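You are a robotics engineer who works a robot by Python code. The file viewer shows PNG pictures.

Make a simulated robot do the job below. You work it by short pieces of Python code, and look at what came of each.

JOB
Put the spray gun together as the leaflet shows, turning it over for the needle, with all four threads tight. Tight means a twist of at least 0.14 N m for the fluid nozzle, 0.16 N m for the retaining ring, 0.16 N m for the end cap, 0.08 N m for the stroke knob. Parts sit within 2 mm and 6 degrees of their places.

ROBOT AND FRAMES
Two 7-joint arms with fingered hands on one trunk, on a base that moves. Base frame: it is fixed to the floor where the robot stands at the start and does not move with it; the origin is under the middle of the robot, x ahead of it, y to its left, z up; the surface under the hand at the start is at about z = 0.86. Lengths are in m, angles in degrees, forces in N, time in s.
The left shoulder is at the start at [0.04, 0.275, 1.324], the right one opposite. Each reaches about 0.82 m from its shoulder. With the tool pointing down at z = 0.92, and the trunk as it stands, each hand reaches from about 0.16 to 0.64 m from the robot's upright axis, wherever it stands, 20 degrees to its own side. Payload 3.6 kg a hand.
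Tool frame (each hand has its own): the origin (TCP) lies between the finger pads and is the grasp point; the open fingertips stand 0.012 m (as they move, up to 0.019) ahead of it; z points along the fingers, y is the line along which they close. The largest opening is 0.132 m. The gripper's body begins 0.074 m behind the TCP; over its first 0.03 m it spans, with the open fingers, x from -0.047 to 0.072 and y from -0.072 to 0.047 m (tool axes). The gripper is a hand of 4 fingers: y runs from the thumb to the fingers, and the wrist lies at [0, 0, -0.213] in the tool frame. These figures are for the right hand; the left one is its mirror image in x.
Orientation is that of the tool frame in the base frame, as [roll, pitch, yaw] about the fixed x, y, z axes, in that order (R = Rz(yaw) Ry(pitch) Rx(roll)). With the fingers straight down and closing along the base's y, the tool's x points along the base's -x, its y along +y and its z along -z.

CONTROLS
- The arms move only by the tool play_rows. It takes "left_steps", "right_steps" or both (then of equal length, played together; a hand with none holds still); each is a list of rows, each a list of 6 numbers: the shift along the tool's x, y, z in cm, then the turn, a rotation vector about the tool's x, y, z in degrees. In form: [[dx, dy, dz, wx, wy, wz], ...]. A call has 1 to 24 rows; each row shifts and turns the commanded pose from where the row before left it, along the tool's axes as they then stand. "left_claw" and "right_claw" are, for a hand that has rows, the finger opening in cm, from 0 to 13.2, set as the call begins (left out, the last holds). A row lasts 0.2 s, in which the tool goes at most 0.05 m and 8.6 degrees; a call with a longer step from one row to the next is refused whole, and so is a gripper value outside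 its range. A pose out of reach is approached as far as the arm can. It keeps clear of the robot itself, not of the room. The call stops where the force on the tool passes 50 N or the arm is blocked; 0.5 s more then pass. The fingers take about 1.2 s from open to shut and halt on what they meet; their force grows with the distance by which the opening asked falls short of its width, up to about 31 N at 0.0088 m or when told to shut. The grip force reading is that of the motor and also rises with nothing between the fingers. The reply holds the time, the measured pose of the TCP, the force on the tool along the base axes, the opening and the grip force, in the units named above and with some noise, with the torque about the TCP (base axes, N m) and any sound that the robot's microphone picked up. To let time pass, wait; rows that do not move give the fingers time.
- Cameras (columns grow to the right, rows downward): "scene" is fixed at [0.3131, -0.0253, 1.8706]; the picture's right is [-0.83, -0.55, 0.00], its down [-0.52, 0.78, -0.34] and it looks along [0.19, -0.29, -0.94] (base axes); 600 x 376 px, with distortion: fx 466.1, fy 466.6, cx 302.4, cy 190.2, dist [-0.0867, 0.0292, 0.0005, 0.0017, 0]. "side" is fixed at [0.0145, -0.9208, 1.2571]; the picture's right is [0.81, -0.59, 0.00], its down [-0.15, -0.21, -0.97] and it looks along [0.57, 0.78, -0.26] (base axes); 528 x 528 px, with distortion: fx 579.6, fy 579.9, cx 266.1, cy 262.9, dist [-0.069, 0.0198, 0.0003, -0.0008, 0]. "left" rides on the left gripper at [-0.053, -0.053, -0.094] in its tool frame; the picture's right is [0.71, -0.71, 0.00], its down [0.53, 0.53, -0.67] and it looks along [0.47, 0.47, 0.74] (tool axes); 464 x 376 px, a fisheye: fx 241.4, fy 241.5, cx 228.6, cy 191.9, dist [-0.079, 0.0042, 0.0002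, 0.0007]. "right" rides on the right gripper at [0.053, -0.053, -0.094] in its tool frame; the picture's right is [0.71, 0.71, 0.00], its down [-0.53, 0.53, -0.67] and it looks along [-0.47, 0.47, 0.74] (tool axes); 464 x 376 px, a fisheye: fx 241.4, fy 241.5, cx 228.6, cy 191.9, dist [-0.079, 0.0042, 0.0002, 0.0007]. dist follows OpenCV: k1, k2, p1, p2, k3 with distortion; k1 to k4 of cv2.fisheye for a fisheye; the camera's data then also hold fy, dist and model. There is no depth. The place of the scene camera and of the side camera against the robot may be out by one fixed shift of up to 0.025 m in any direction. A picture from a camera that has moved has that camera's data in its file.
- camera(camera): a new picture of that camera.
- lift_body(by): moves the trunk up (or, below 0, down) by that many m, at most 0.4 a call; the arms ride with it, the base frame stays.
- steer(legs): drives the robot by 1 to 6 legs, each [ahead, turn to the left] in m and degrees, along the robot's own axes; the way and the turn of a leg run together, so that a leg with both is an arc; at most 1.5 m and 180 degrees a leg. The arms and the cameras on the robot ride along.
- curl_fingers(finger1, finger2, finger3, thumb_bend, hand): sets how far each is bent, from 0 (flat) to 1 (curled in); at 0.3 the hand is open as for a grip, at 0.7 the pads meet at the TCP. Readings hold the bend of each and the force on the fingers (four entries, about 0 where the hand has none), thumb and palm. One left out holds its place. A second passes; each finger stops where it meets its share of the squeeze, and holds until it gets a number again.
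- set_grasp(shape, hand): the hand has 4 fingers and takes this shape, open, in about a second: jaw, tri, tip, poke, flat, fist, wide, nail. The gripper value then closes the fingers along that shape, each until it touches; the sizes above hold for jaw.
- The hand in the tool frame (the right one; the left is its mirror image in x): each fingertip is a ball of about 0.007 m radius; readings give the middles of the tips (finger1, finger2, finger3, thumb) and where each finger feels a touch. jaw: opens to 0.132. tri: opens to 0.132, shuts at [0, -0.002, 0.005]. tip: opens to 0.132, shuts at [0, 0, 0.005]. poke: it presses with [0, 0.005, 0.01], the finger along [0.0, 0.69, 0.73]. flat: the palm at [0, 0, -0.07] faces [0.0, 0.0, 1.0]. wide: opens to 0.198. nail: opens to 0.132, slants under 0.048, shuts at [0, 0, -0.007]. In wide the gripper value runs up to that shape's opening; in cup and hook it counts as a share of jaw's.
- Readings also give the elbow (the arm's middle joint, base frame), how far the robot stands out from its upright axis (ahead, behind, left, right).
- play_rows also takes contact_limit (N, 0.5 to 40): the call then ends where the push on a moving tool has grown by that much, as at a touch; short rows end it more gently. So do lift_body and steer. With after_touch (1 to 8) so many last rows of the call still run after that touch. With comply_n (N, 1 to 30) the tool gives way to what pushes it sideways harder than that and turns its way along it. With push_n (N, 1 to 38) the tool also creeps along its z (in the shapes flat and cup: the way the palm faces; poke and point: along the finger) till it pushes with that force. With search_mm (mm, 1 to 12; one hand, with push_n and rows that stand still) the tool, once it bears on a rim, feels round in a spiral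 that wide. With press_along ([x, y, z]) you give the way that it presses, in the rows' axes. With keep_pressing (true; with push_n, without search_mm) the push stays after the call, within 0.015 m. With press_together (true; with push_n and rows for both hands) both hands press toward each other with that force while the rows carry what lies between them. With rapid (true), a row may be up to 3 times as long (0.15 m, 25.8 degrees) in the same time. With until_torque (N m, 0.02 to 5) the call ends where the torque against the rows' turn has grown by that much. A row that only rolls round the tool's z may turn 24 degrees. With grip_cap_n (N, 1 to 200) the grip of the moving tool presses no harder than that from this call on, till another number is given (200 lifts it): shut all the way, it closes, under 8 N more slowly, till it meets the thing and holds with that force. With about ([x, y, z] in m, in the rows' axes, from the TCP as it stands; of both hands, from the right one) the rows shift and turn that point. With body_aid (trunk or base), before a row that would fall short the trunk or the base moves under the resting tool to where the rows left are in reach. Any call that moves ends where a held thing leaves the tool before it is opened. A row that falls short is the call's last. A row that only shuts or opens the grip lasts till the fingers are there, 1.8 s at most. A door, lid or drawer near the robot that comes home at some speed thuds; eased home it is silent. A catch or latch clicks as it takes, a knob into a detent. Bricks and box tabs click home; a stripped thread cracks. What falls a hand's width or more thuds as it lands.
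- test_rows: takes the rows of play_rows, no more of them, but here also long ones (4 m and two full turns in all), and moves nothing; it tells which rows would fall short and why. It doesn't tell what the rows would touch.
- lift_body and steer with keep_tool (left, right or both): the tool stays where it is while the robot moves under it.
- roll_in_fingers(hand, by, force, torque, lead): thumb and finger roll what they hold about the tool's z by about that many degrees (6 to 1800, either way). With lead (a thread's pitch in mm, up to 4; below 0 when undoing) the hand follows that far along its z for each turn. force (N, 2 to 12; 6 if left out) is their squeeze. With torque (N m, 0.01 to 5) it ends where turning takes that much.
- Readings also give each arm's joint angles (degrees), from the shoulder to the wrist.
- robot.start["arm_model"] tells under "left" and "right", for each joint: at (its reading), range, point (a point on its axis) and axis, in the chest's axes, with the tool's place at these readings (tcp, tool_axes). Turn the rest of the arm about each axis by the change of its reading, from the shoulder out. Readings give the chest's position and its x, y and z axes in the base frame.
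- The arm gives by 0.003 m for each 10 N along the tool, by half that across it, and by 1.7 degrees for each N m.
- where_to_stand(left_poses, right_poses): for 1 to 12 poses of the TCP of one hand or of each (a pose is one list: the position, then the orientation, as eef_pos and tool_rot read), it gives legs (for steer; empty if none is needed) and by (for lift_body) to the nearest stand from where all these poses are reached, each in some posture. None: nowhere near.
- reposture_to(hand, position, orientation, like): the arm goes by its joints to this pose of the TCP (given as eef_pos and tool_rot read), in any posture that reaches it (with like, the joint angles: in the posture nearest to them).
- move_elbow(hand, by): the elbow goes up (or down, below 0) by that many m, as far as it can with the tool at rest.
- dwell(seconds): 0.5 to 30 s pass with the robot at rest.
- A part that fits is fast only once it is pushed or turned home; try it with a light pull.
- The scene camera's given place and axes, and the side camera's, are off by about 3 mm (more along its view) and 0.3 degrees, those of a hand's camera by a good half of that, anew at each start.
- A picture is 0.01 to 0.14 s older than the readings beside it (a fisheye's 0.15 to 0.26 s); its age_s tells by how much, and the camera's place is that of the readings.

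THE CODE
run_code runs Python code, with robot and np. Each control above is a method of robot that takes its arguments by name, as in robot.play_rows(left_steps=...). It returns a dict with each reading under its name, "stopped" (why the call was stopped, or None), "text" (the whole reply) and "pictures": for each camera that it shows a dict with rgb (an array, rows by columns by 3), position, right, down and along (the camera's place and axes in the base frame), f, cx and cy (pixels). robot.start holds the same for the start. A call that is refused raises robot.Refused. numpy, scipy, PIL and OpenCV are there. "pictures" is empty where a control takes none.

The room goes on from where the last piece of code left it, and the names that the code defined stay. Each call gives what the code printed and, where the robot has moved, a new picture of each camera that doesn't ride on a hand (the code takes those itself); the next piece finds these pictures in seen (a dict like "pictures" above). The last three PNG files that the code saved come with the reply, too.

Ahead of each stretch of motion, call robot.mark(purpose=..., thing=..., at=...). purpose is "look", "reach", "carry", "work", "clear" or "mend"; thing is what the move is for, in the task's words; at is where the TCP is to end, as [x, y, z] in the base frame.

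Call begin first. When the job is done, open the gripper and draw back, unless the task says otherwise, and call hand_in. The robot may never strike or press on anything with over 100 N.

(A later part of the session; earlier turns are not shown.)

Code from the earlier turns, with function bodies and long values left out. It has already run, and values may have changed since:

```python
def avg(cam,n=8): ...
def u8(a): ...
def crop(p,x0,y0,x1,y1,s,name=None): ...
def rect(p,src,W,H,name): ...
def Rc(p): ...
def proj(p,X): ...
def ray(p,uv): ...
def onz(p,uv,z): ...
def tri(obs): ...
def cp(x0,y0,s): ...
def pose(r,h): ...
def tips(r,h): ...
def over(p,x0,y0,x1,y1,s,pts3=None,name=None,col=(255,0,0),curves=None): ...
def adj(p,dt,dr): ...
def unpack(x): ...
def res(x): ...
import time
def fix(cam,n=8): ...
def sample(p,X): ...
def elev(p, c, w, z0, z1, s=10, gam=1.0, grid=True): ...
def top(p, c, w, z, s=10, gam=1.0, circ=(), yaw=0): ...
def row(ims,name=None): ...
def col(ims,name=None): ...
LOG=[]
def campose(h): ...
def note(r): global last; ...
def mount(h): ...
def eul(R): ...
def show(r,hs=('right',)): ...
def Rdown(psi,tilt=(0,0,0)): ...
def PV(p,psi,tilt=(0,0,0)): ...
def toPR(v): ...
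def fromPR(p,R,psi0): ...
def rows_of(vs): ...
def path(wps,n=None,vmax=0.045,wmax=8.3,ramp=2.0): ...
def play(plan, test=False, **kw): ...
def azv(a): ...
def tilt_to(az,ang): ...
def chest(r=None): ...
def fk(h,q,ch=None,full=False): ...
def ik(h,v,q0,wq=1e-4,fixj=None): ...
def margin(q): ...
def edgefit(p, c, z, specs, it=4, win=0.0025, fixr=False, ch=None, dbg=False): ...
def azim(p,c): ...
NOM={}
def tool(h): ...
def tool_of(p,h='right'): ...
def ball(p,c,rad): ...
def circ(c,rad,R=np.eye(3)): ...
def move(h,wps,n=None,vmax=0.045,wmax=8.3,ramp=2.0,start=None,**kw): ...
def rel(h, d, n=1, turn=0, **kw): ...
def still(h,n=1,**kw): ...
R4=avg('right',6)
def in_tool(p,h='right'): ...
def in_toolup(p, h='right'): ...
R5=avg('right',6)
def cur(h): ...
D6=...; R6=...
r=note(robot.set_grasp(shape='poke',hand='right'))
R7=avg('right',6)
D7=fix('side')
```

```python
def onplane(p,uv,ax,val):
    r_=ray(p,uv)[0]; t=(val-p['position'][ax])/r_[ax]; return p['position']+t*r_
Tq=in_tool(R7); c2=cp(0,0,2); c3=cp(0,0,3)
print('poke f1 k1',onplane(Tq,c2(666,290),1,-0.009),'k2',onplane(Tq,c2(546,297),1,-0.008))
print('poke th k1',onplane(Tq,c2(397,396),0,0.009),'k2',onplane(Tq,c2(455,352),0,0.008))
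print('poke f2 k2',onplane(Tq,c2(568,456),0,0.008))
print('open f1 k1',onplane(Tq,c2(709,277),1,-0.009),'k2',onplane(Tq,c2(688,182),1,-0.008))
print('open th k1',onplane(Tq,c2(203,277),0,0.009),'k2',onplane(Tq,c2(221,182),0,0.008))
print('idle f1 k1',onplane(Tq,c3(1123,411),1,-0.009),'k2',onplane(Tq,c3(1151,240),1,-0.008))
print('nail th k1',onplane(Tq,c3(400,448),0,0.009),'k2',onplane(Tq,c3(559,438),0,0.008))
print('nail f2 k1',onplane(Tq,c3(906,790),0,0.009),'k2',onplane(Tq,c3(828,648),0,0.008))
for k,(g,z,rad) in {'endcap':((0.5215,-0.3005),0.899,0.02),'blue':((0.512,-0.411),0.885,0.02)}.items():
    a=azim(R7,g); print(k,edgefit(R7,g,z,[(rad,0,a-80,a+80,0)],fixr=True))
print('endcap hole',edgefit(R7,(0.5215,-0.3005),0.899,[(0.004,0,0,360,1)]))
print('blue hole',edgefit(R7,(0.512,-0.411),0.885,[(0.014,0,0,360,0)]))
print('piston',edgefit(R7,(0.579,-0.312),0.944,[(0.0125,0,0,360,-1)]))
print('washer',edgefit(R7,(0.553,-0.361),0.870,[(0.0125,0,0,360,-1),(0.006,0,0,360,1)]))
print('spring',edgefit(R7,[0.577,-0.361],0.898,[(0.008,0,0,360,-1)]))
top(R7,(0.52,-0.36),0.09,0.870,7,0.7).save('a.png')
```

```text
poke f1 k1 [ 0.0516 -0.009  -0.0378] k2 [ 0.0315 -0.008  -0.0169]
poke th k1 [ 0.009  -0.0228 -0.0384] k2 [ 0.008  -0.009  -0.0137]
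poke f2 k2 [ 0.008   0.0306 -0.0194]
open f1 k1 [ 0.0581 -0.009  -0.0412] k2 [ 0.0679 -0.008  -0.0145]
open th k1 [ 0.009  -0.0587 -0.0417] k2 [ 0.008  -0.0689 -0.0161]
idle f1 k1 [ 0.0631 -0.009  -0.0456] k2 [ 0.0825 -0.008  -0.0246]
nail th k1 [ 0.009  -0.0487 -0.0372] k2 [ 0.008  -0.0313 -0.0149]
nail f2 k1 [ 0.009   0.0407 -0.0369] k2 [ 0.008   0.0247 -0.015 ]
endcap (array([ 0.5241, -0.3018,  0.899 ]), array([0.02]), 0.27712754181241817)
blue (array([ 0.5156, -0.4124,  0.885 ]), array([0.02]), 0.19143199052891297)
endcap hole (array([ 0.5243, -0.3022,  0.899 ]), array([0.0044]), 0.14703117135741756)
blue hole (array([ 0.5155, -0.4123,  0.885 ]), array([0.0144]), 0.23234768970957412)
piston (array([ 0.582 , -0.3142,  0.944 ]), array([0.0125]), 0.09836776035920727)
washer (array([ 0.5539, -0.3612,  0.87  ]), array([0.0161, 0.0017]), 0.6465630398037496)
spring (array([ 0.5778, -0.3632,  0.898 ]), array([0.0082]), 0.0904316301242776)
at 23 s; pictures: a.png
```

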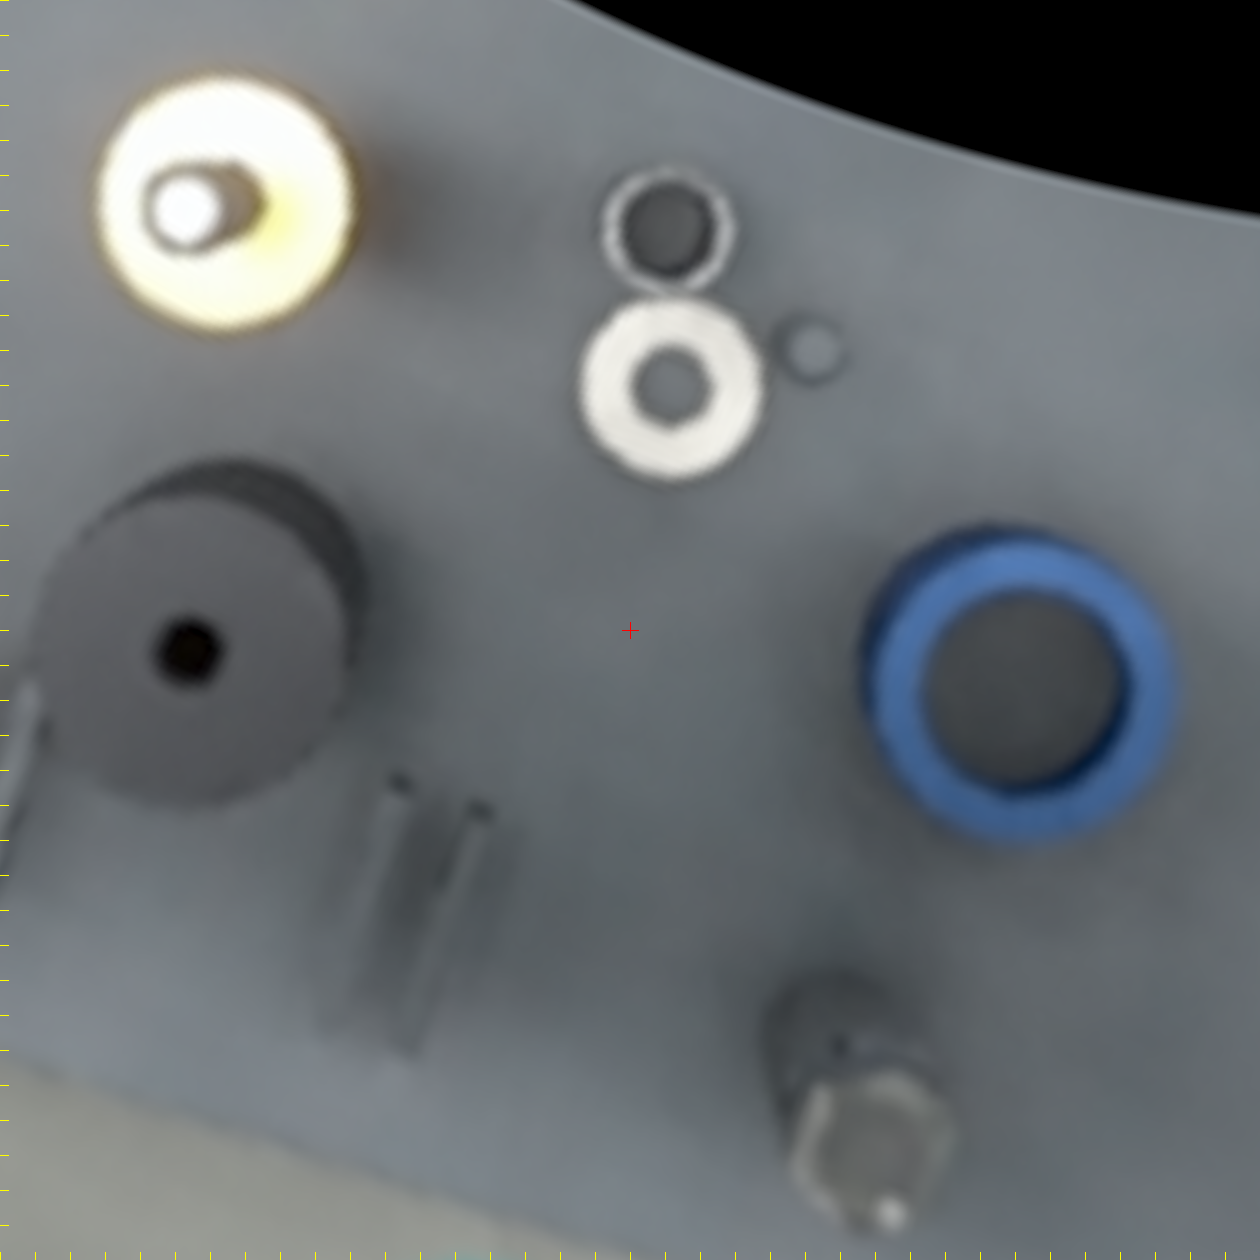

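```python
ROOT=np.array([0.036,-0.079]); LK=(0.043,0.029,0.0195)
def finger(tip,ang):
    # tip (r,z), distal slant inward in degrees -> root,k1,k2,tip
    tip=np.array(tip,float); k2=tip-LK[2]*np.array([-np.sin(np.radians(ang)),np.cos(np.radians(ang))])
    d=k2-ROOT; D=min(np.linalg.norm(d),LK[0]+LK[1]-1e-5); u=d/np.linalg.norm(d); a=(LK[0]**2-LK[1]**2+D*D)/(2*D); hh=np.sqrt(max(LK[0]**2-a*a,0))
    k1=ROOT+a*u+hh*np.array([u[1],-u[0]]); return np.array([ROOT,k1,k2,tip])
DIRS=np.array([[1,0],[0,1],[-1,0],[0,-1.]])
def handpts(shape,w=0.03,sx=1,ang=0):
    if shape=='poke': F=[np.array([ROOT,[0.052,-0.038],[0.031,-0.018],[0.018,-0.026]])]*3+[np.array([ROOT,[0.023,-0.0384],[0.010,-0.012],[0,0.005]])]
    elif shape=='jaw': F=[finger((w/2+0.007,0.005),ang)]*4
    elif shape=='tip': F=[finger((0.094,-0.007),-35),finger((w/2+0.007,0.005),ang)]*2
    P_=[];Rr=[]
    for f,d in zip(F,DIRS):
        for a,b in zip(f[:-1],f[1:]):
            for t in np.linspace(0,1,6):
                q=a+(b-a)*t; P_.append([sx*d[0]*q[0],d[1]*q[0],q[1]]); Rr.append(0.009)
    for z in (-0.082,-0.095,-0.11,-0.125):
        for a in np.radians(np.arange(0,360,22.5)):
            rr=0.034+0.004*np.cos(4*a); P_.append([rr*np.cos(a),rr*np.sin(a),z]); Rr.append(0.01)
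    for t in np.linspace(0.4,1,5): P_.append([sx*0.055*t,-0.055*t,-0.105]); Rr.append(0.008)
    P_.append([sx*0.058,-0.058,-0.103]); Rr.append(0.02)
    return np.array(P_),np.array(Rr)
OBS={'spring':((0.5778,-0.3632),0.008,0.867,0.898),'peg':((0.5603,-0.3853),0.004,0.867,0.882),'nhold':((0.582,-0.3142),0.0075,0.867,0.968),'piston':((0.582,-0.3142),0.0125,0.937,0.945),
'endcap':((0.5243,-0.3022),0.02,0.867,0.899),'blue':((0.5155,-0.4123),0.02,0.867,0.885),'noz':((0.4605,-0.3875),0.0105,0.867,0.905),'aircap':((0.509,-0.475),0.016,0.867,0.905),'knob':((0.513,-0.537),0.011,0.867,0.89),'red':((0.4505,-0.517),0.0125,0.867,0.876)}
for i,c in enumerate([(0.497,-0.327),(0.4935,-0.339),(0.482,-0.325),(0.478,-0.335),(0.465,-0.318),(0.461,-0.330)]): OBS[f'rail{i}']=(c,0.004,0.867,0.874)
def clear(v,hp,skip=()):
    p,R=toPR(v); X=p+hp[0]@R.T; out={}
    for k,(c,r_,z0,z1) in OBS.items():
        if k in skip: continue
        dr=np.maximum(np.hypot(X[:,0]-c[0],X[:,1]-c[1])-r_,0); dz=np.maximum(np.maximum(z0-X[:,2],X[:,2]-z1),0)
        out[k]=(np.hypot(dr,dz)-hp[1]).min()
    k=min(out,key=out.get); return out[k],k
hp=handpts('jaw',0.033)
best=[]
for x in np.arange(0.50,0.54,0.004):
    for y in np.arange(-0.372,-0.35,0.003):
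        for psi in range(250,340,5):
            d,k=clear(PV([x,y,0.879],psi),hp); best.append((round(d,4),round(x,3),round(y,3),psi,k))
best.sort(reverse=True); print(best[:8]); print([b for b in best if b[1]>0.522][:5])
wash=np.array([0.5548,-0.3655]); hp=handpts('poke'); best=[]
for psi in range(200,400,10):
    for az in range(0,360,20):
        for ti in (0,10,20,30):
            tl=tilt_to(az,ti); R=Rdown(psi,tl); ds=[]
            for c in (wash,wash+[-0.015,0.002],wash+[-0.032,0.004]):
                for dz in (0,0.02,0.05):
                    ds.append(clear(PV(np.r_[c,0.874+dz]-R@[0,0,0.005],psi,tl),hp))
            X=hp[0]@R.T; low=(X[:54,2]-(R@[0,0,0.005])[2]).min()
            d,k=min(ds); best.append((round(d,4),psi,az,ti,k,round(low,3)))
best.sort(reverse=True); print(best[:25]); print([b for b in best if b[3]<=10][:6]);print([b for b in best if 270<=b[1]<=310][:8])
```

```text
[(np.float64(0.0066), np.float64(0.528), np.float64(-0.363), 300, 'endcap'), (np.float64(0.0065), np.float64(0.528), np.float64(-0.36), 305, 'endcap'), (np.float64(0.0064), np.float64(0.528), np.float64(-0.357), 310, 'endcap'), (np.float64(0.0064), np.float64(0.528), np.float64(-0.366), 300, 'blue'), (np.float64(0.0061), np.float64(0.528), np.float64(-0.363), 305, 'peg'), (np.float64(0.0061), np.float64(0.524), np.float64(-0.363), 300, 'rail1'), (np.float64(0.0058), np.float64(0.524), np.float64(-0.36), 300, 'rail1'), (np.float64(0.0057), np.float64(0.532), np.float64(-0.354), 325, 'spring')]
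[(np.float64(0.0066), np.float64(0.528), np.float64(-0.363), 300, 'endcap'), (np.float64(0.0065), np.float64(0.528), np.float64(-0.36), 305, 'endcap'), (np.float64(0.0064), np.float64(0.528), np.float64(-0.357), 310, 'endcap'), (np.float64(0.0064), np.float64(0.528), np.float64(-0.366), 300, 'blue'), (np.float64(0.0061), np.float64(0.528), np.float64(-0.363), 305, 'peg')]
[(np.float64(0.0027), 320, 340, 10, 'blue', np.float64(0.018)), (np.float64(0.0022), 350, 340, 30, 'spring', np.float64(0.005)), (np.float64(0.0015), 360, 340, 30, 'spring', np.float64(0.005)), (np.float64(0.0015), 320, 320, 10, 'nhold', np.float64(0.017)), (np.float64(0.0009), 330, 340, 20, 'blue', np.float64(0.011)), (np.float64(0.0007), 370, 340, 30, 'spring', np.float64(0.006)), (np.float64(0.0006), 320, 0, 10, 'blue', np.float64(0.019)), (np.float64(0.0003), 330, 0, 10, 'blue', np.float64(0.018)), (np.float64(0.0001), 350, 320, 30, 'endcap', np.float64(0.006)), (np.float64(0.0), 330, 320, 20, 'spring', np.float64(0.011)), (np.float64(-0.0001), 360, 0, 30, 'blue', np.float64(0.004)), (np.float64(-0.0001), 320, 320, 20, 'endcap', np.float64(0.011)), (np.float64(-0.0002), 330, 340, 10, 'spring', np.float64(0.017)), (np.float64(-0.0002), 310, 40, 10, 'spring', np.float64(0.017)), (np.float64(-0.0002), 310, 20, 10, 'noz', np.float64(0.018)), (np.float64(-0.0003), 320, 340, 20, 'noz', np.float64(0.012)), (np.float64(-0.0003), 220, 20, 10, 'piston', np.float64(0.018)), (np.float64(-0.0004), 320, 340, 0, 'spring', np.float64(0.023)), (np.float64(-0.0004), 320, 320, 0, 'spring', np.float64(0.023)), (np.float64(-0.0004), 320, 300, 0, 'spring', np.float64(0.023)), (np.float64(-0.0004), 320, 280, 0, 'spring', np.float64(0.023)), (np.float64(-0.0004), 320, 260, 0, 'spring', np.float64(0.023)), (np.float64(-0.0004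), 320, 240, 0, 'spring', np.float64(0.023)), (np.float64(-0.0004), 320, 220, 0, 'spring', np.float64(0.023)), (np.float64(-0.0004), 320, 200, 0, 'spring', np.float64(0.023))]
[(np.float64(0.0027), 320, 340, 10, 'blue', np.float64(0.018)), (np.float64(0.0015), 320, 320, 10, 'nhold', np.float64(0.017)), (np.float64(0.0006), 320, 0, 10, 'blue', np.float64(0.019)), (np.float64(0.0003), 330, 0, 10, 'blue', np.float64(0.018)), (np.float64(-0.0002), 330, 340, 10, 'spring', np.float64(0.017)), (np.float64(-0.0002), 310, 40, 10, 'spring', np.float64(0.017))]
[(np.float64(-0.0002), 310, 40, 10, 'spring', np.float64(0.017)), (np.float64(-0.0002), 310, 20, 10, 'noz', np.float64(0.018)), (np.float64(-0.0008), 310, 340, 10, 'endcap', np.float64(0.018)), (np.float64(-0.0009), 310, 0, 10, 'noz', np.float64(0.019)), (np.float64(-0.0015), 310, 60, 10, 'spring', np.float64(0.018)), (np.float64(-0.002), 270, 20, 20, 'blue', np.float64(0.012)), (np.float64(-0.0023), 270, 20, 10, 'spring', np.float64(0.018)), (np.float64(-0.0024), 310, 340, 0, 'spring', np.float64(0.023))]
at 23 s; pictures: none, as the robot has not moved
```

```python
def clear_fast(p,R,hp):
    X=p+hp[0]@R.T
    dr=np.maximum(np.hypot(X[:,None,0]-OC[None,:,0],X[:,None,1]-OC[None,:,1])-OC[None,:,2],0); dz=np.maximum(np.maximum(OC[None,:,3]-X[:,None,2],X[:,None,2]-OC[None,:,4]),0)
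    d=(np.hypot(dr,dz)-hp[1][:,None]).min(0); i=d.argmin(); return float(d[i]),ON[i]
def mkobs():
    global OC,ON
    ON=list(OBS); OC=np.array([[*OBS[k][0],*OBS[k][1:]] for k in ON])
mkobs(); best=[]
for psi in range(260,345,5):
    for az in range(-60,80,15):
        for ti in (0,5,10,15,20):
            if ti==0 and az!=0: continue
            tl=tilt_to(az,ti); R=Rdown(psi,tl)
            for ca in (170,185,200,215):
                c0_=wash+0.009*azv(ca)[:2]; ds=[]
                for c in (c0_,c0_+[-0.0135,0.001],c0_+[-0.027,0.002]):
                    for dz in (0,0.03):
                        ds.append(clear_fast(np.r_[c,0.8765+dz]-R@[0,0,0.005],R,hp))
                d,k=min(ds); best.append((round(d,4),psi,az,ti,ca,k))
best.sort(reverse=True); print(best[:15]); print([b for b in best if b[3]==0][:4]); print([b for b in best if b[1]<=305][:6])
```

```text
[(0.0071, 315, 0, 0, 170, 'spring'), (0.0069, 320, -45, 10, 185, 'blue'), (0.0069, 315, -60, 5, 200, 'blue'), (0.0067, 325, -45, 15, 200, 'blue'), (0.0067, 315, -45, 5, 185, 'endcap'), (0.0065, 325, -60, 5, 215, 'peg'), (0.0065, 320, -45, 5, 185, 'blue'), (0.0065, 320, -60, 5, 200, 'nhold'), (0.0065, 315, 0, 0, 185, 'blue'), (0.0064, 320, -60, 5, 215, 'blue'), (0.0063, 325, -45, 10, 200, 'blue'), (0.0063, 320, -45, 15, 200, 'blue'), (0.0062, 325, -45, 15, 215, 'blue'), (0.0062, 325, -60, 10, 215, 'nhold'), (0.0062, 320, -30, 10, 170, 'blue')]
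[(0.0071, 315, 0, 0, 170, 'spring'), (0.0065, 315, 0, 0, 185, 'blue'), (0.0059, 320, 0, 0, 185, 'blue'), (0.0057, 315, 0, 0, 200, 'spring')]
[(0.0047, 305, 0, 0, 185, 'spring'), (0.0041, 305, -45, 5, 215, 'noz'), (0.0038, 305, 75, 5, 200, 'noz'), (0.0038, 305, 0, 0, 200, 'spring'), (0.0038, 305, -60, 5, 215, 'spring'), (0.0037, 305, 75, 5, 215, 'blue')]
at 23 s; pictures: none, as the robot has not moved
```

```python
CMD={}
def go(h,wps,n=None,vmax=0.045,wmax=8.3,ramp=2.0,hp=None,skip=(),minclear=0.003,**kw):
    pr=path([CMD[h]]+list(wps),n=n,vmax=vmax,wmax=wmax,ramp=ramp)
    if hp is not None:
        dense=[a+(b-a)*t for a,b in zip(pr[:-1],pr[1:]) for t in (0.25,0.5,0.75,1)]
        d=min(clear(v,hp,skip) for v in dense); print('clearance',d,'rows',len(pr)-1)
        assert d[0]>minclear
    r=play({h:pr},**kw)
    CMD[h]=pr[-1].copy()
    if r['stopped'] or kw.get('push_n') or kw.get('comply_n'):
        print('STOP/PUSH:',r['stopped']); m=cur(h)
        if r['stopped']: CMD[h]=m
        else: CMD[h][2]=m[2]
    return r
def cam_at(p,v,h='right'):
    # the picture, placed by a given tool pose instead of its own noisy place
    t,Rm=NOM[h]; pp,R=toPR(v); q=dict(p); q['position']=pp+R@t; q['right'],q['down'],q['along']=(R@Rm).T; return q
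CMD['right']=cur('right'); print(CMD['right'])
hp=handpts('poke')
r=go('right',[PV([0.535,-0.36,1.00],308),PV([0.5455,-0.365,0.915],315)],hp=hp); show(r); print(cur('right'))
R8=avg('right',8); q=cam_at(R8,CMD['right'])
over(q,100,40,360,260,5,[np.r_[wash,0.870]],'a.png')
print(edgefit(q,wash,0.870,[(0.0125,0,0,360,-1),(0.006,0,0,360,1)],win=0.004)); print(edgefit(R8,wash,0.870,[(0.0125,0,0,360,-1),(0.006,0,0,360,1)],win=0.004))
```

```text
[  0.5161  -0.3105   1.0349   0.1289   0.4998   0.     289.5522]
clearance (np.float64(0.017876088837754045), 'nhold') rows 7
t 24.7 stopped: None
right pos [0.5449, -0.3632, 0.9148] rot [179.9, 0.1, -45.0] F [-0.6, -0.9, 0.3] T [-0.04, -0.02, 0.01] w 0.0001 gf 0.1 poke
   ff [0.0, 0.1, 0.0, 0.0, 0.0, 0.0] tips [[0.0187, 0.0004, -0.0272], [-0.0002, 0.0191, -0.0275], [-0.0192, 0.0, -0.0274], [-0.0007, 0.0003, 0.0059]] q [47.2, 50.4, -60.9, 97.0, -114.0, 82.0, -4.1]
   extra {"right joints allow a turn about the tool's z of": [210.0, -170.0]}
[  0.5443  -0.3634   0.9144   0.0481   0.0782   0.     314.9835]
(array([ 0.5536, -0.3642,  0.87  ]), array([0.0126, 0.0057]), 0.2562714277060947)
(array([ 0.5523, -0.3628,  0.87  ]), array([0.0125, 0.0057]), 0.2526971462424258)
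at 25 s; pictures: scene, side, a.png
```

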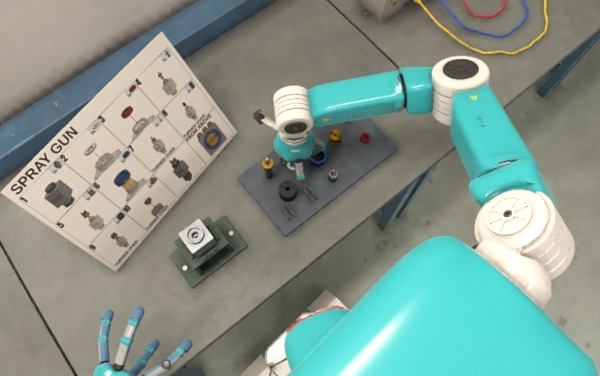

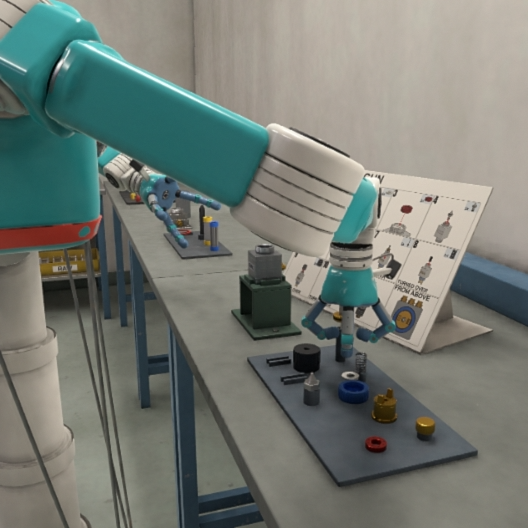

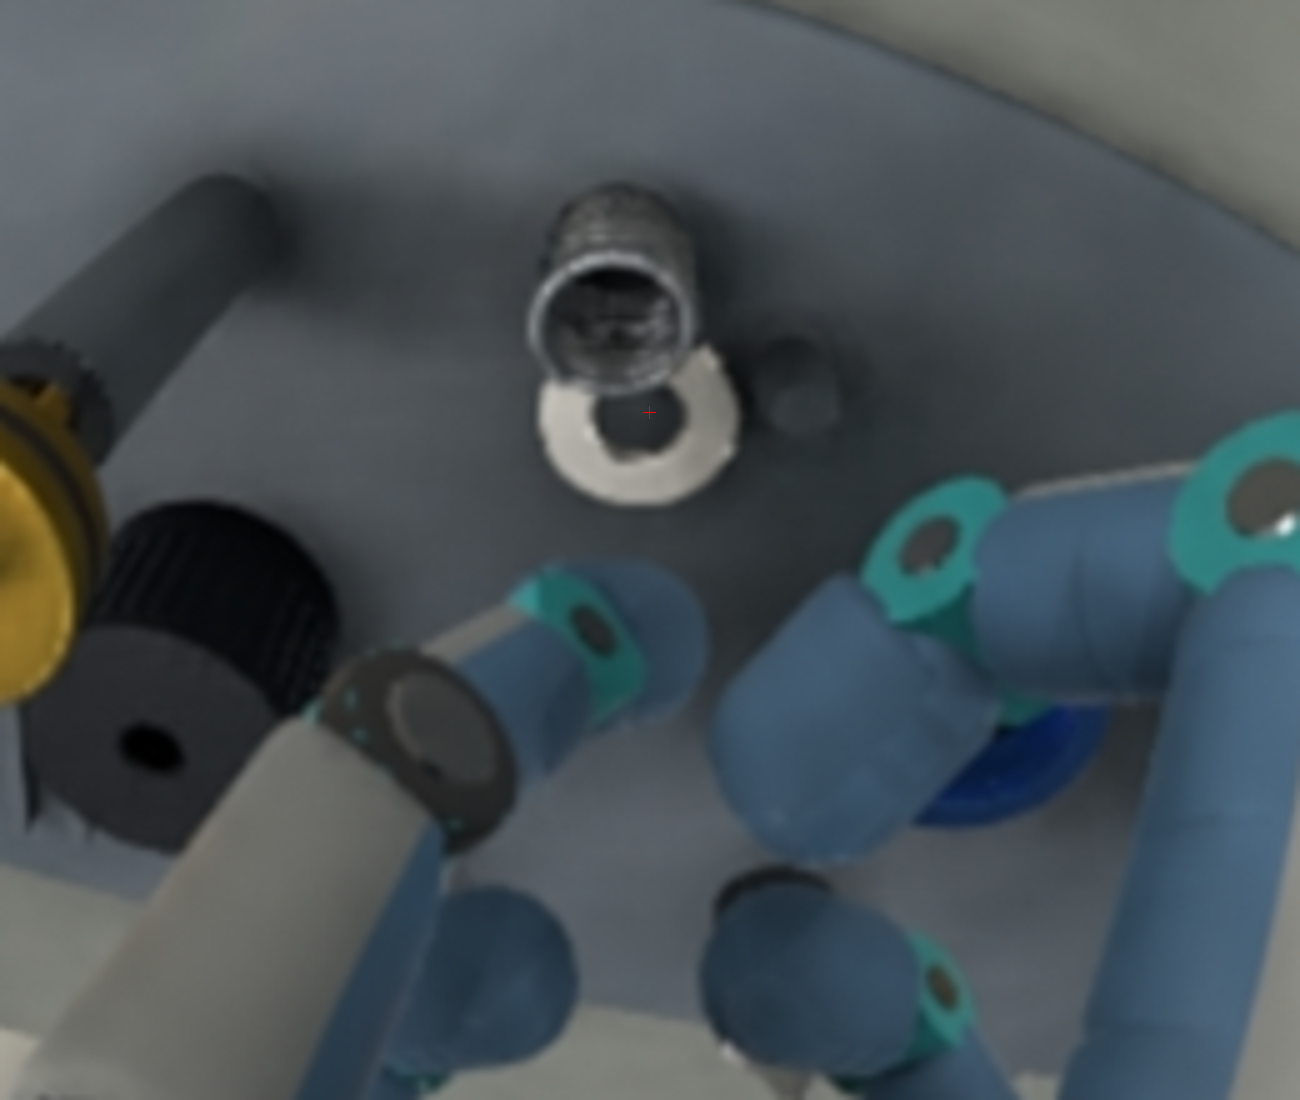

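```python
for k in OBS: OBS[k]=((OBS[k][0][0]-0.0012,OBS[k][0][1]+0.0013),)+OBS[k][1:]
mkobs()
r=go('right',[PV([0.5455,-0.364,0.8855],315)],n=3,hp=hp); show(r)
r=still('right',4,push_n=2); show(r); print(cur('right'))
R9=avg('right',4); crop(R9,130,90,330,270,5,'a.png')
```

```text
clearance (np.float64(0.006945102430523811), 'spring') rows 3
t 25.7 stopped: None
right pos [0.5459, -0.3619, 0.8856] rot [180.0, 0.1, -45.1] F [0.5, -0.1, -0.1] T [-0.01, 0.0, -0.02] w 0.0001 gf 0.1 poke
   ff [0.0, 0.0, 0.0, 0.0, 0.1, 0.1] tips [[0.0187, 0.0004, -0.0272], [-0.0002, 0.0191, -0.0275], [-0.0192, 0.0, -0.0274], [-0.0007, 0.0003, 0.0059]] q [45.6, 48.1, -62.5, 93.4, -116.3, 79.0, -5.3]
   extra {"right joints allow a turn about the tool's z of": [210.0, -170.0]}
t 26.8 stopped: None
right pos [0.5445, -0.3634, 0.884] rot [180.0, 0.0, -45.1] F [0.2, -0.4, 1.2] T [-0.01, 0.02, 0.0] w 0.0001 gf 0.1 poke
   ff [0.0, 0.0, 0.0, 0.0, 1.4, 0.0] tips [[0.0187, 0.0004, -0.0272], [-0.0002, 0.0191, -0.0275], [-0.0192, 0.0, -0.0274], [-0.0007, 0.0003, 0.0059]] q [45.3, 48.5, -62.5, 93.5, -116.3, 78.8, -5.5]
   extra {'left_mean force': [-0.17, -0.16, -0.01], 'right_mean force': [0.16, 0.37, 0.69], 'right_touch': [None, None, None, [0.0013, -0.0001, 0.0133]], "right joints allow a turn about the tool's z of": [210.0, -170.0]}
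[  0.5444  -0.3647   0.884   -0.0385  -0.0897   0.     314.8753]
at 27 s; pictures: scene, side, a.png
```

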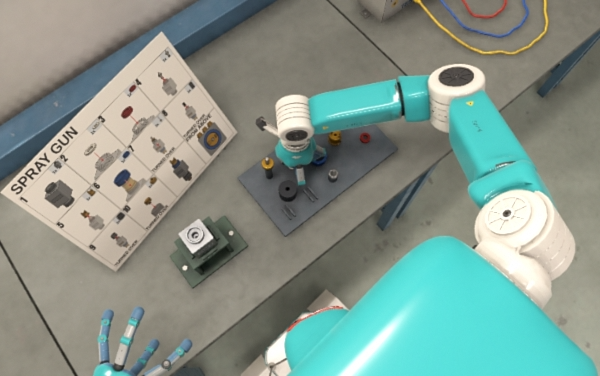

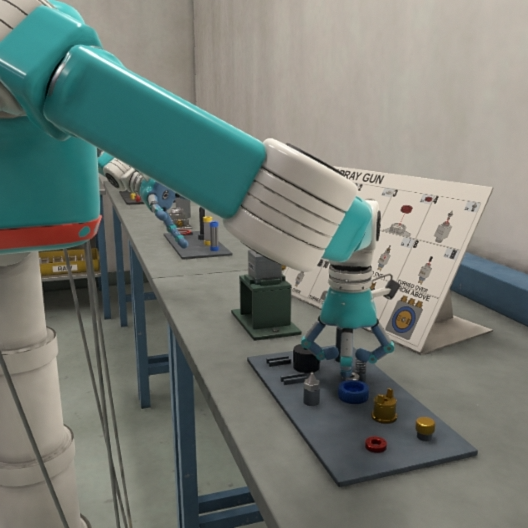

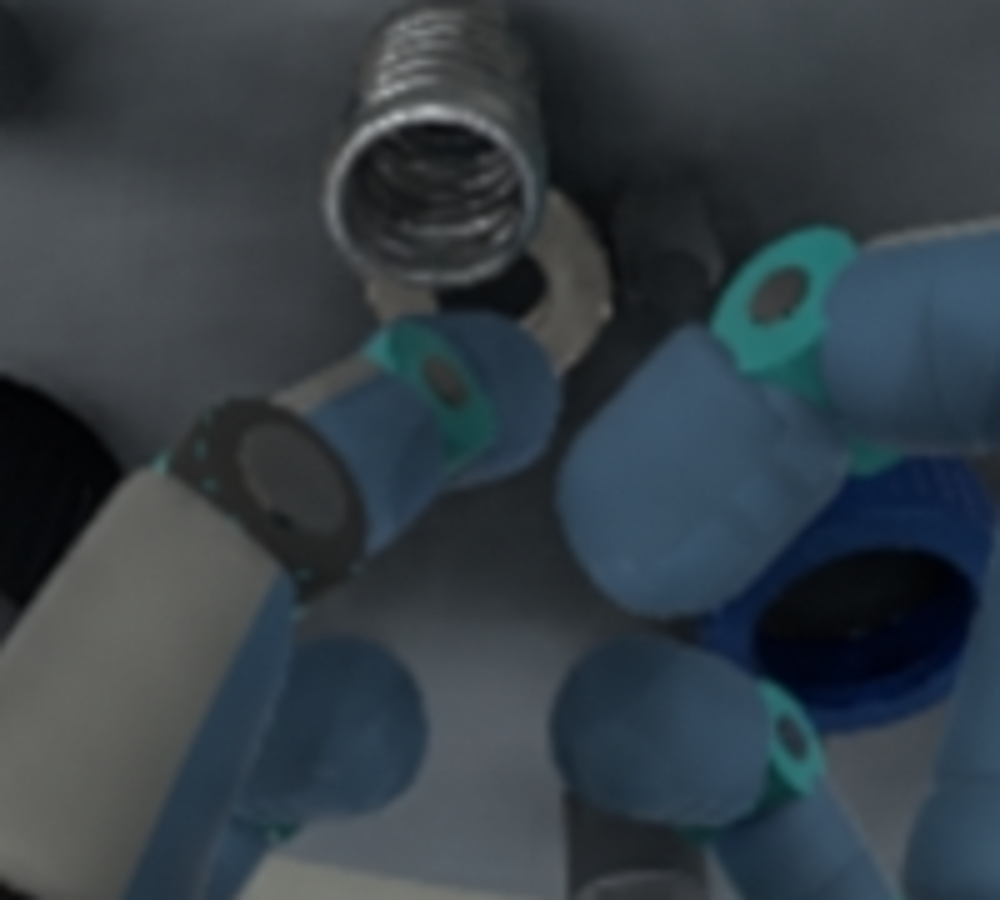

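```python
CMD['right'][:3]=[0.5445,-0.365,0.884]
r=go('right',[PV([0.5175,-0.3625,0.884],315)],n=6,hp=hp,push_n=2,press_along=[0,0,1]); show(r); print(cur('right'))
R9=avg('right',4); crop(R9,130,90,330,270,5,'a.png')
```

```text
clearance (np.float64(0.007652107375998007), 'spring') rows 6
STOP/PUSH: None
t 28.5 stopped: None
right pos [0.5157, -0.36, 0.8837] rot [180.0, 0.0, -45.1] F [0.9, 0.4, 2.9] T [-0.02, -0.06, 0.01] w 0.0001 gf 0.1 poke
   ff [0.0, 0.1, 0.0, 0.0, 2.8, 0.1] tips [[0.0187, 0.0004, -0.0272], [-0.0002, 0.0191, -0.0275], [-0.0192, 0.0, -0.0274], [0.0001, 0.001, 0.0052]] q [42.8, 51.2, -62.8, 100.1, -117.8, 78.8, -1.9]
   extra {'right_touch': [None, None, None, [0.0012, 0.0005, 0.013]], "right joints allow a turn about the tool's z of": [210.0, -180.0]}
[  0.5159  -0.3606   0.884    0.0029   0.0097   0.     314.893 ]
at 29 s; pictures: scene, side, a.png
```

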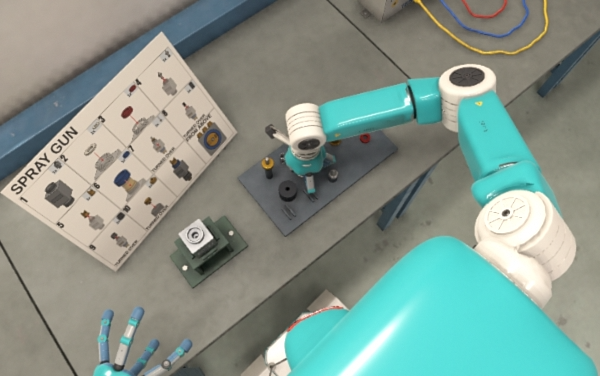

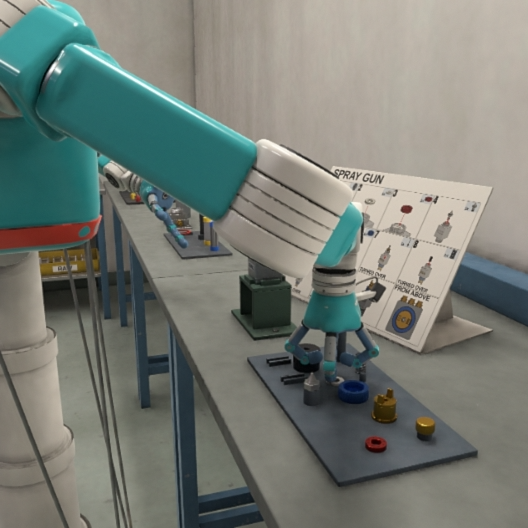

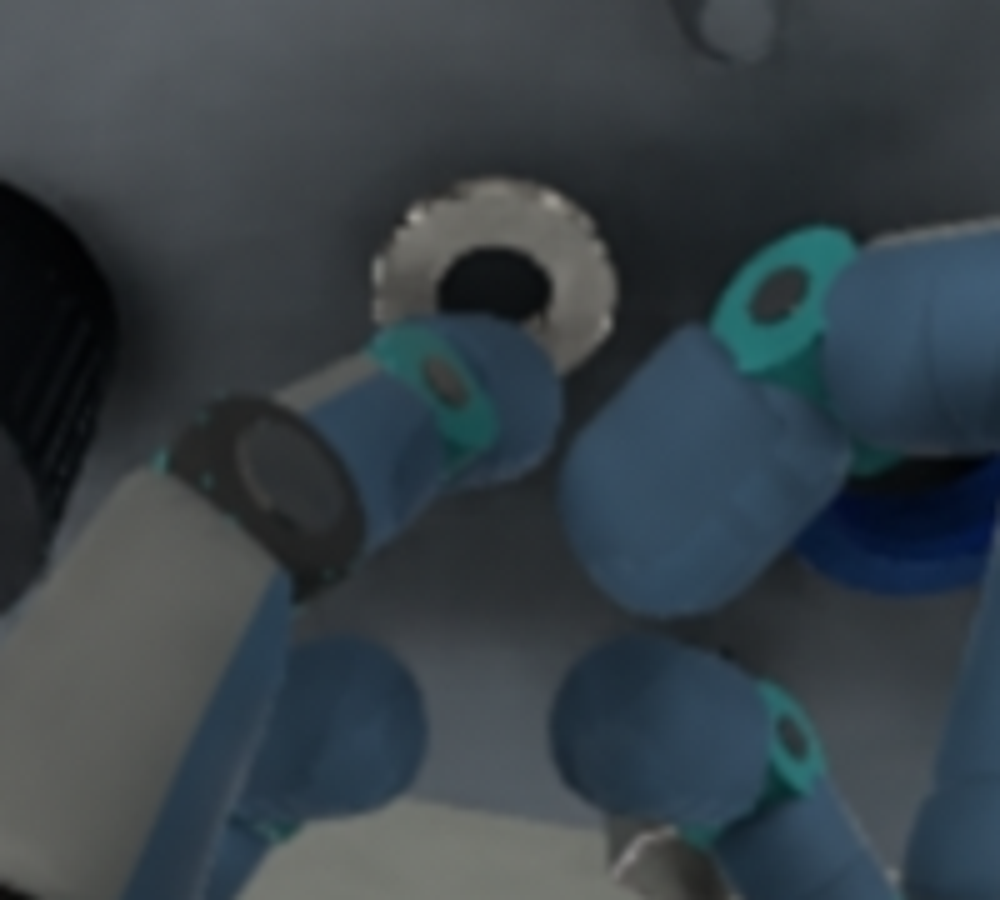

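```python
q=cam_at(R9,CMD['right']); e=edgefit(q,[0.528,-0.3625],0.871,[(0.0125,0,-100,100,-1),(0.006,0,-90,90,1)],win=0.004,fixr=True); print(e)
wash=e[0][:2].copy()
CMD['right'][2]=0.8835
vtop=PV([wash[0]-0.003,wash[1],0.937],285)
print(clear(vtop,handpts('jaw',0.132)))
r=go('right',[PV([0.5175,-0.3625,0.90],313),vtop],hp=hp)
r=note(robot.set_grasp(shape='jaw',hand='right')); show(r)
R10=avg('right',6); q=cam_at(R10,CMD['right']); e=edgefit(q,wash,0.871,[(0.0125,0,0,360,-1),(0.006,0,0,360,1)],win=0.003); print(e, cur('right'))
crop(R10,0,0,464,376,2,'a.png')
```

```text
(array([ 0.5265, -0.3625,  0.871 ]), array([0.0125, 0.006 ]), 0.14727020324000958)
(np.float64(0.011906616787035777), 'piston')
clearance (np.float64(0.011834384539453633), 'noz') rows 6
t 31.2 stopped: None
right pos [0.5231, -0.3605, 0.9363] rot [179.7, 0.2, -75.2] F [0.2, 0.0, 0.4] T [-0.01, 0.01, -0.01] w 0.1318 gf 0.1 jaw
   ff [0.1, 0.0, 0.0, 0.1, 0.1, 0.0] tips [[0.0711, -0.0002, 0.0061], [-0.0002, 0.0714, 0.006], [-0.0711, 0.0001, 0.0059], [-0.0006, -0.0694, 0.0074]] q [43.9, 52.7, -55.9, 104.5, -114.5, 86.7, 28.1]
(array([ 0.5266, -0.3613,  0.871 ]), array([0.0128, 0.0059]), 0.12967881133759673) [  0.5223  -0.3615   0.9355   0.0963   0.2369   0.     284.8726]
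at 31 s; pictures: scene, side, a.png
```

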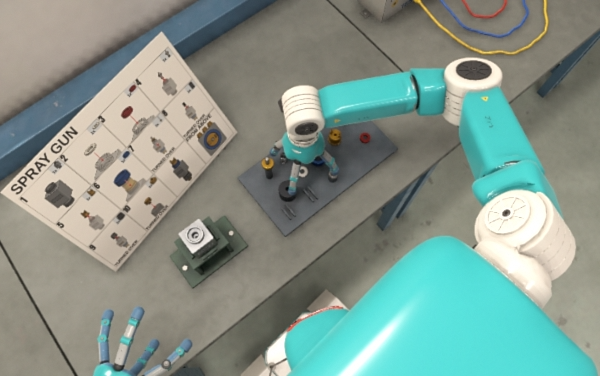

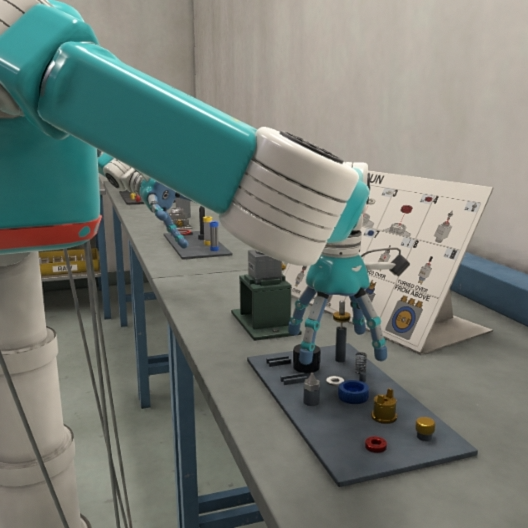

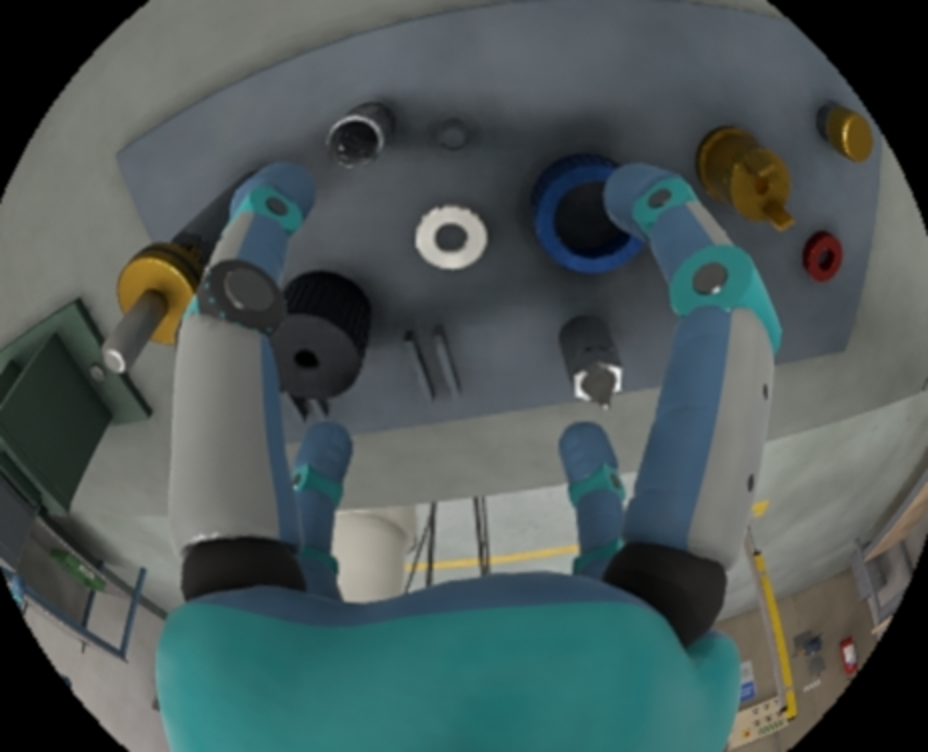

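```python
def golist(h,vs,**kw):
    pr=np.array([CMD[h]]+list(vs)); r=play({h:pr},**kw); CMD[h]=pr[-1].copy()
    if r['stopped']: print('STOP:',r['stopped']); CMD[h]=cur(h)
    return r
wash=np.array([0.5266,-0.3617]); hpj=handpts('jaw',0.033)
a=CMD['right']; b=PV([*wash,0.891],301)
fz=[0.03,0.08,0.16,0.28,0.46,0.68,0.88,1.0]; fx=[0.1,0.25,0.45,0.65,0.82,0.94,1,1]
vs=[]
for u,v in zip(fx,fz):
    w=a+(b-a)*u; w[2]=a[2]+(b[2]-a[2])*v; vs.append(w)
print([ (round(float(clear(v,handpts('jaw',max(0.033,0.132-0.02*i)))[0]),4)) for i,v in enumerate(vs)], clear(PV([*wash,0.879],301),hpj))
r=golist('right',vs,right_claw=3.3); show(r); print(cur('right'))
time.sleep(0.3)
R11=avg('right',6); q=cam_at(R11,CMD['right']); e=edgefit(q,wash,0.871,[(0.0125,0,0,360,-1),(0.006,0,0,360,1)],win=0.003); print(e)
T_=np.array(r['right_fingertips'])
over(in_tool(R11),130,90,330,270,6,None,'a.png',curves=[ball(in_tool(R11),c,0.007) for c in T_])
```

```text
[0.0099, 0.0075, 0.0085, 0.0093, 0.0088, 0.0113, 0.0101, 0.008] (np.float64(0.007092343971268492), 'endcap')
t 33.3 stopped: None
right pos [0.5253, -0.3606, 0.8902] rot [179.9, 0.0, -59.0] F [-0.6, -0.2, -0.6] T [0.0, -0.02, -0.01] w 0.0361 gf 0.1 jaw
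   ff [0.0, 0.0, 0.0, 0.0, 0.0, 0.1] tips [[0.019, 0.0004, 0.0036], [0.0005, 0.0197, 0.0042], [-0.0189, 0.0002, 0.0041], [-0.0003, -0.0265, 0.005]] q [43.0, 50.0, -60.8, 98.8, -117.8, 80.7, 10.9]
   extra {"right joints allow a turn about the tool's z of": [200.0, -190.0]}
[  0.5248  -0.3612   0.8898  -0.0832   0.0758   0.     300.9914]
(array([ 0.5262, -0.362 ,  0.871 ]), array([0.0127, 0.006 ]), 0.18148060678362457)
at 33 s; pictures: scene, side, a.png
```

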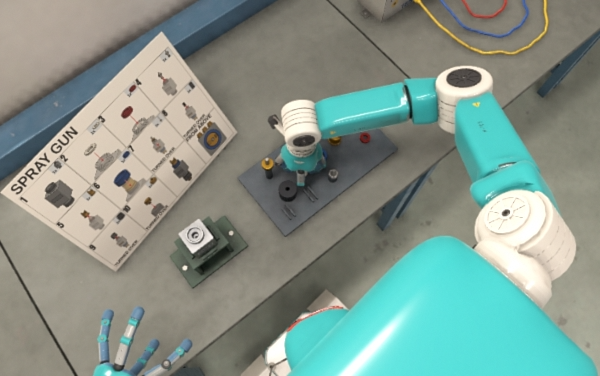

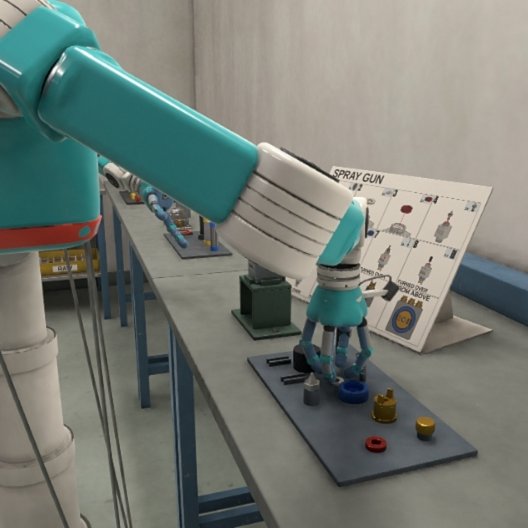

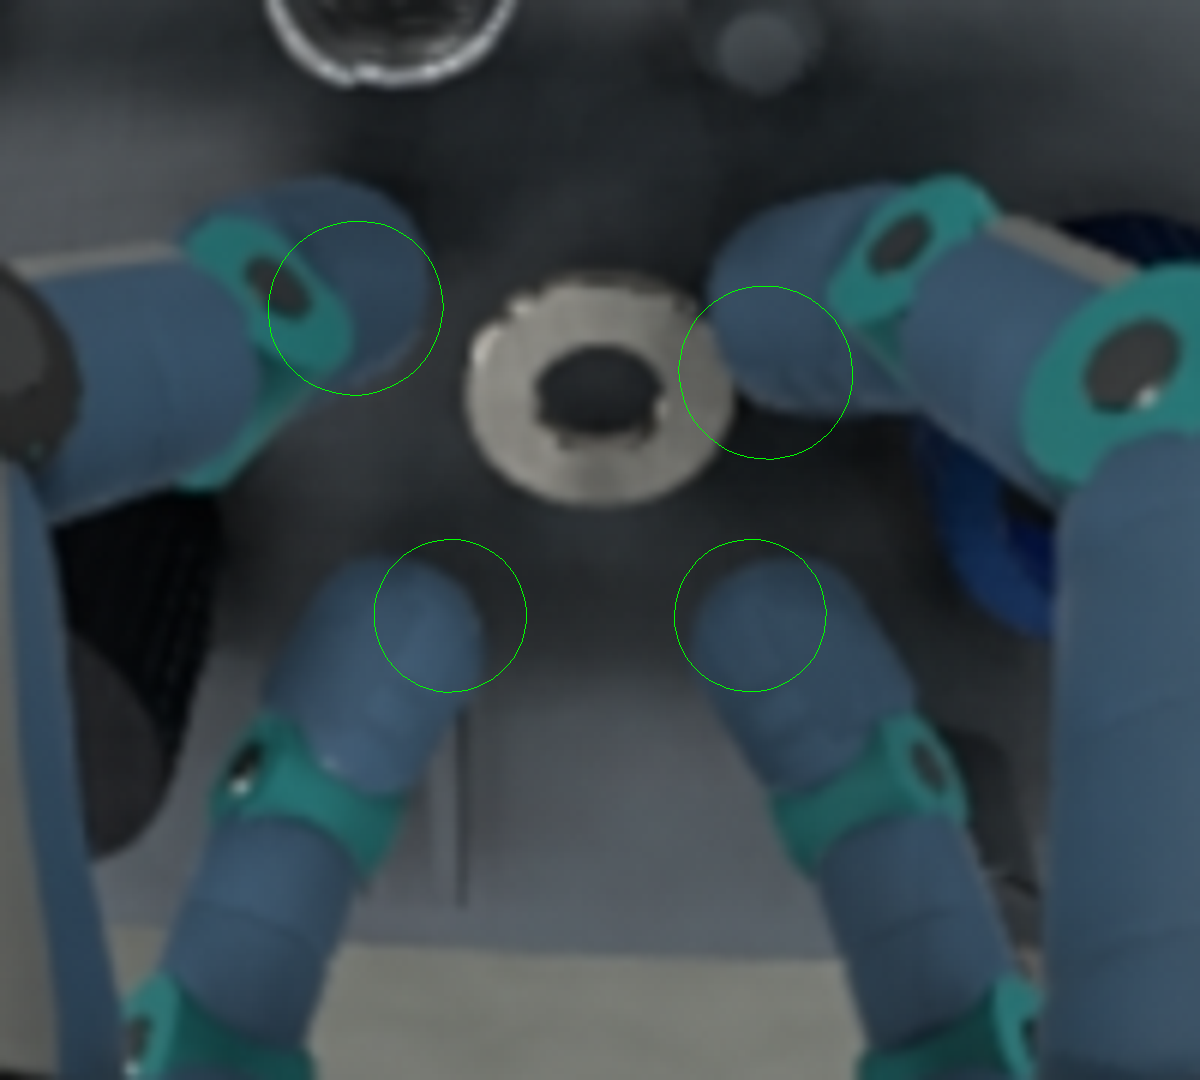

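```python
r=go('right',[PV([0.5263,-0.3619,0.8825],301)],n=2); show(r)
r=still('right',4,push_n=4); show(r); print(cur('right'))
R12=avg('right',6); T_=np.array(r['right_fingertips'])
over(in_tool(R12),130,90,330,270,6,None,'a.png',curves=[ball(in_tool(R12),c,0.007) for c in T_])
for z in (-0.009,-0.010): print(edgefit(in_toolup(R12),[0,0],z,[(0.0125,0,130,320,-1),(0.006,0,-40,130,1)]))
```

```text
t 34.1 stopped: None
right pos [0.5266, -0.3611, 0.8815] rot [179.8, 0.0, -59.0] F [0.7, 0.6, 1.0] T [-0.03, -0.01, 0.03] w 0.0321 gf 0.0 jaw
   ff [0.0, 0.0, 0.0, 0.0, 0.1, 0.0] tips [[0.0228, 0.0, 0.0047], [0.0002, 0.0239, 0.0042], [-0.0232, -0.0001, 0.0045], [0.0003, -0.0219, 0.0051]] q [42.5, 49.4, -61.2, 97.6, -118.4, 79.8, 10.4]
   extra {"right joints allow a turn about the tool's z of": [200.0, -190.0]}
t 35.3 stopped: None
right pos [0.5256, -0.3609, 0.8808] rot [-180.0, -0.1, -59.0] F [0.3, 0.8, 3.6] T [-0.05, -0.01, 0.02] w 0.0333 gf 0.0 jaw
   ff [1.4, 0.8, 0.3, 0.1, 0.9, 0.1] tips [[0.0228, 0.0, 0.0047], [0.0002, 0.0239, 0.0042], [-0.0232, -0.0001, 0.0045], [0.0003, -0.0219, 0.0051]] q [42.4, 49.4, -61.3, 97.6, -118.5, 79.6, 10.3]
   extra {'left_mean force': [-0.16, 0.15, 0.13], 'right_mean force': [-0.22, 0.06, 3.25], 'right_touch': [[0.0217, -0.0001, 0.0128], [-0.0008, 0.0223, 0.0135], [-0.0216, 0.0004, 0.013], [-0.0011, -0.0249, 0.013]], "right joints allow a turn about the tool's z of": [200.0, -190.0]}
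[  0.5256  -0.3613   0.8804  -0.1028  -0.0557  -0.     301.0482]
(array([ 0.0002,  0.0004, -0.009 ]), array([0.0126, 0.006 ]), 0.09688212527115408)
(array([-0.0003, -0.0001, -0.01  ]), array([0.0127, 0.006 ]), 0.09958370492012779)
at 35 s; pictures: scene, side, a.png
```

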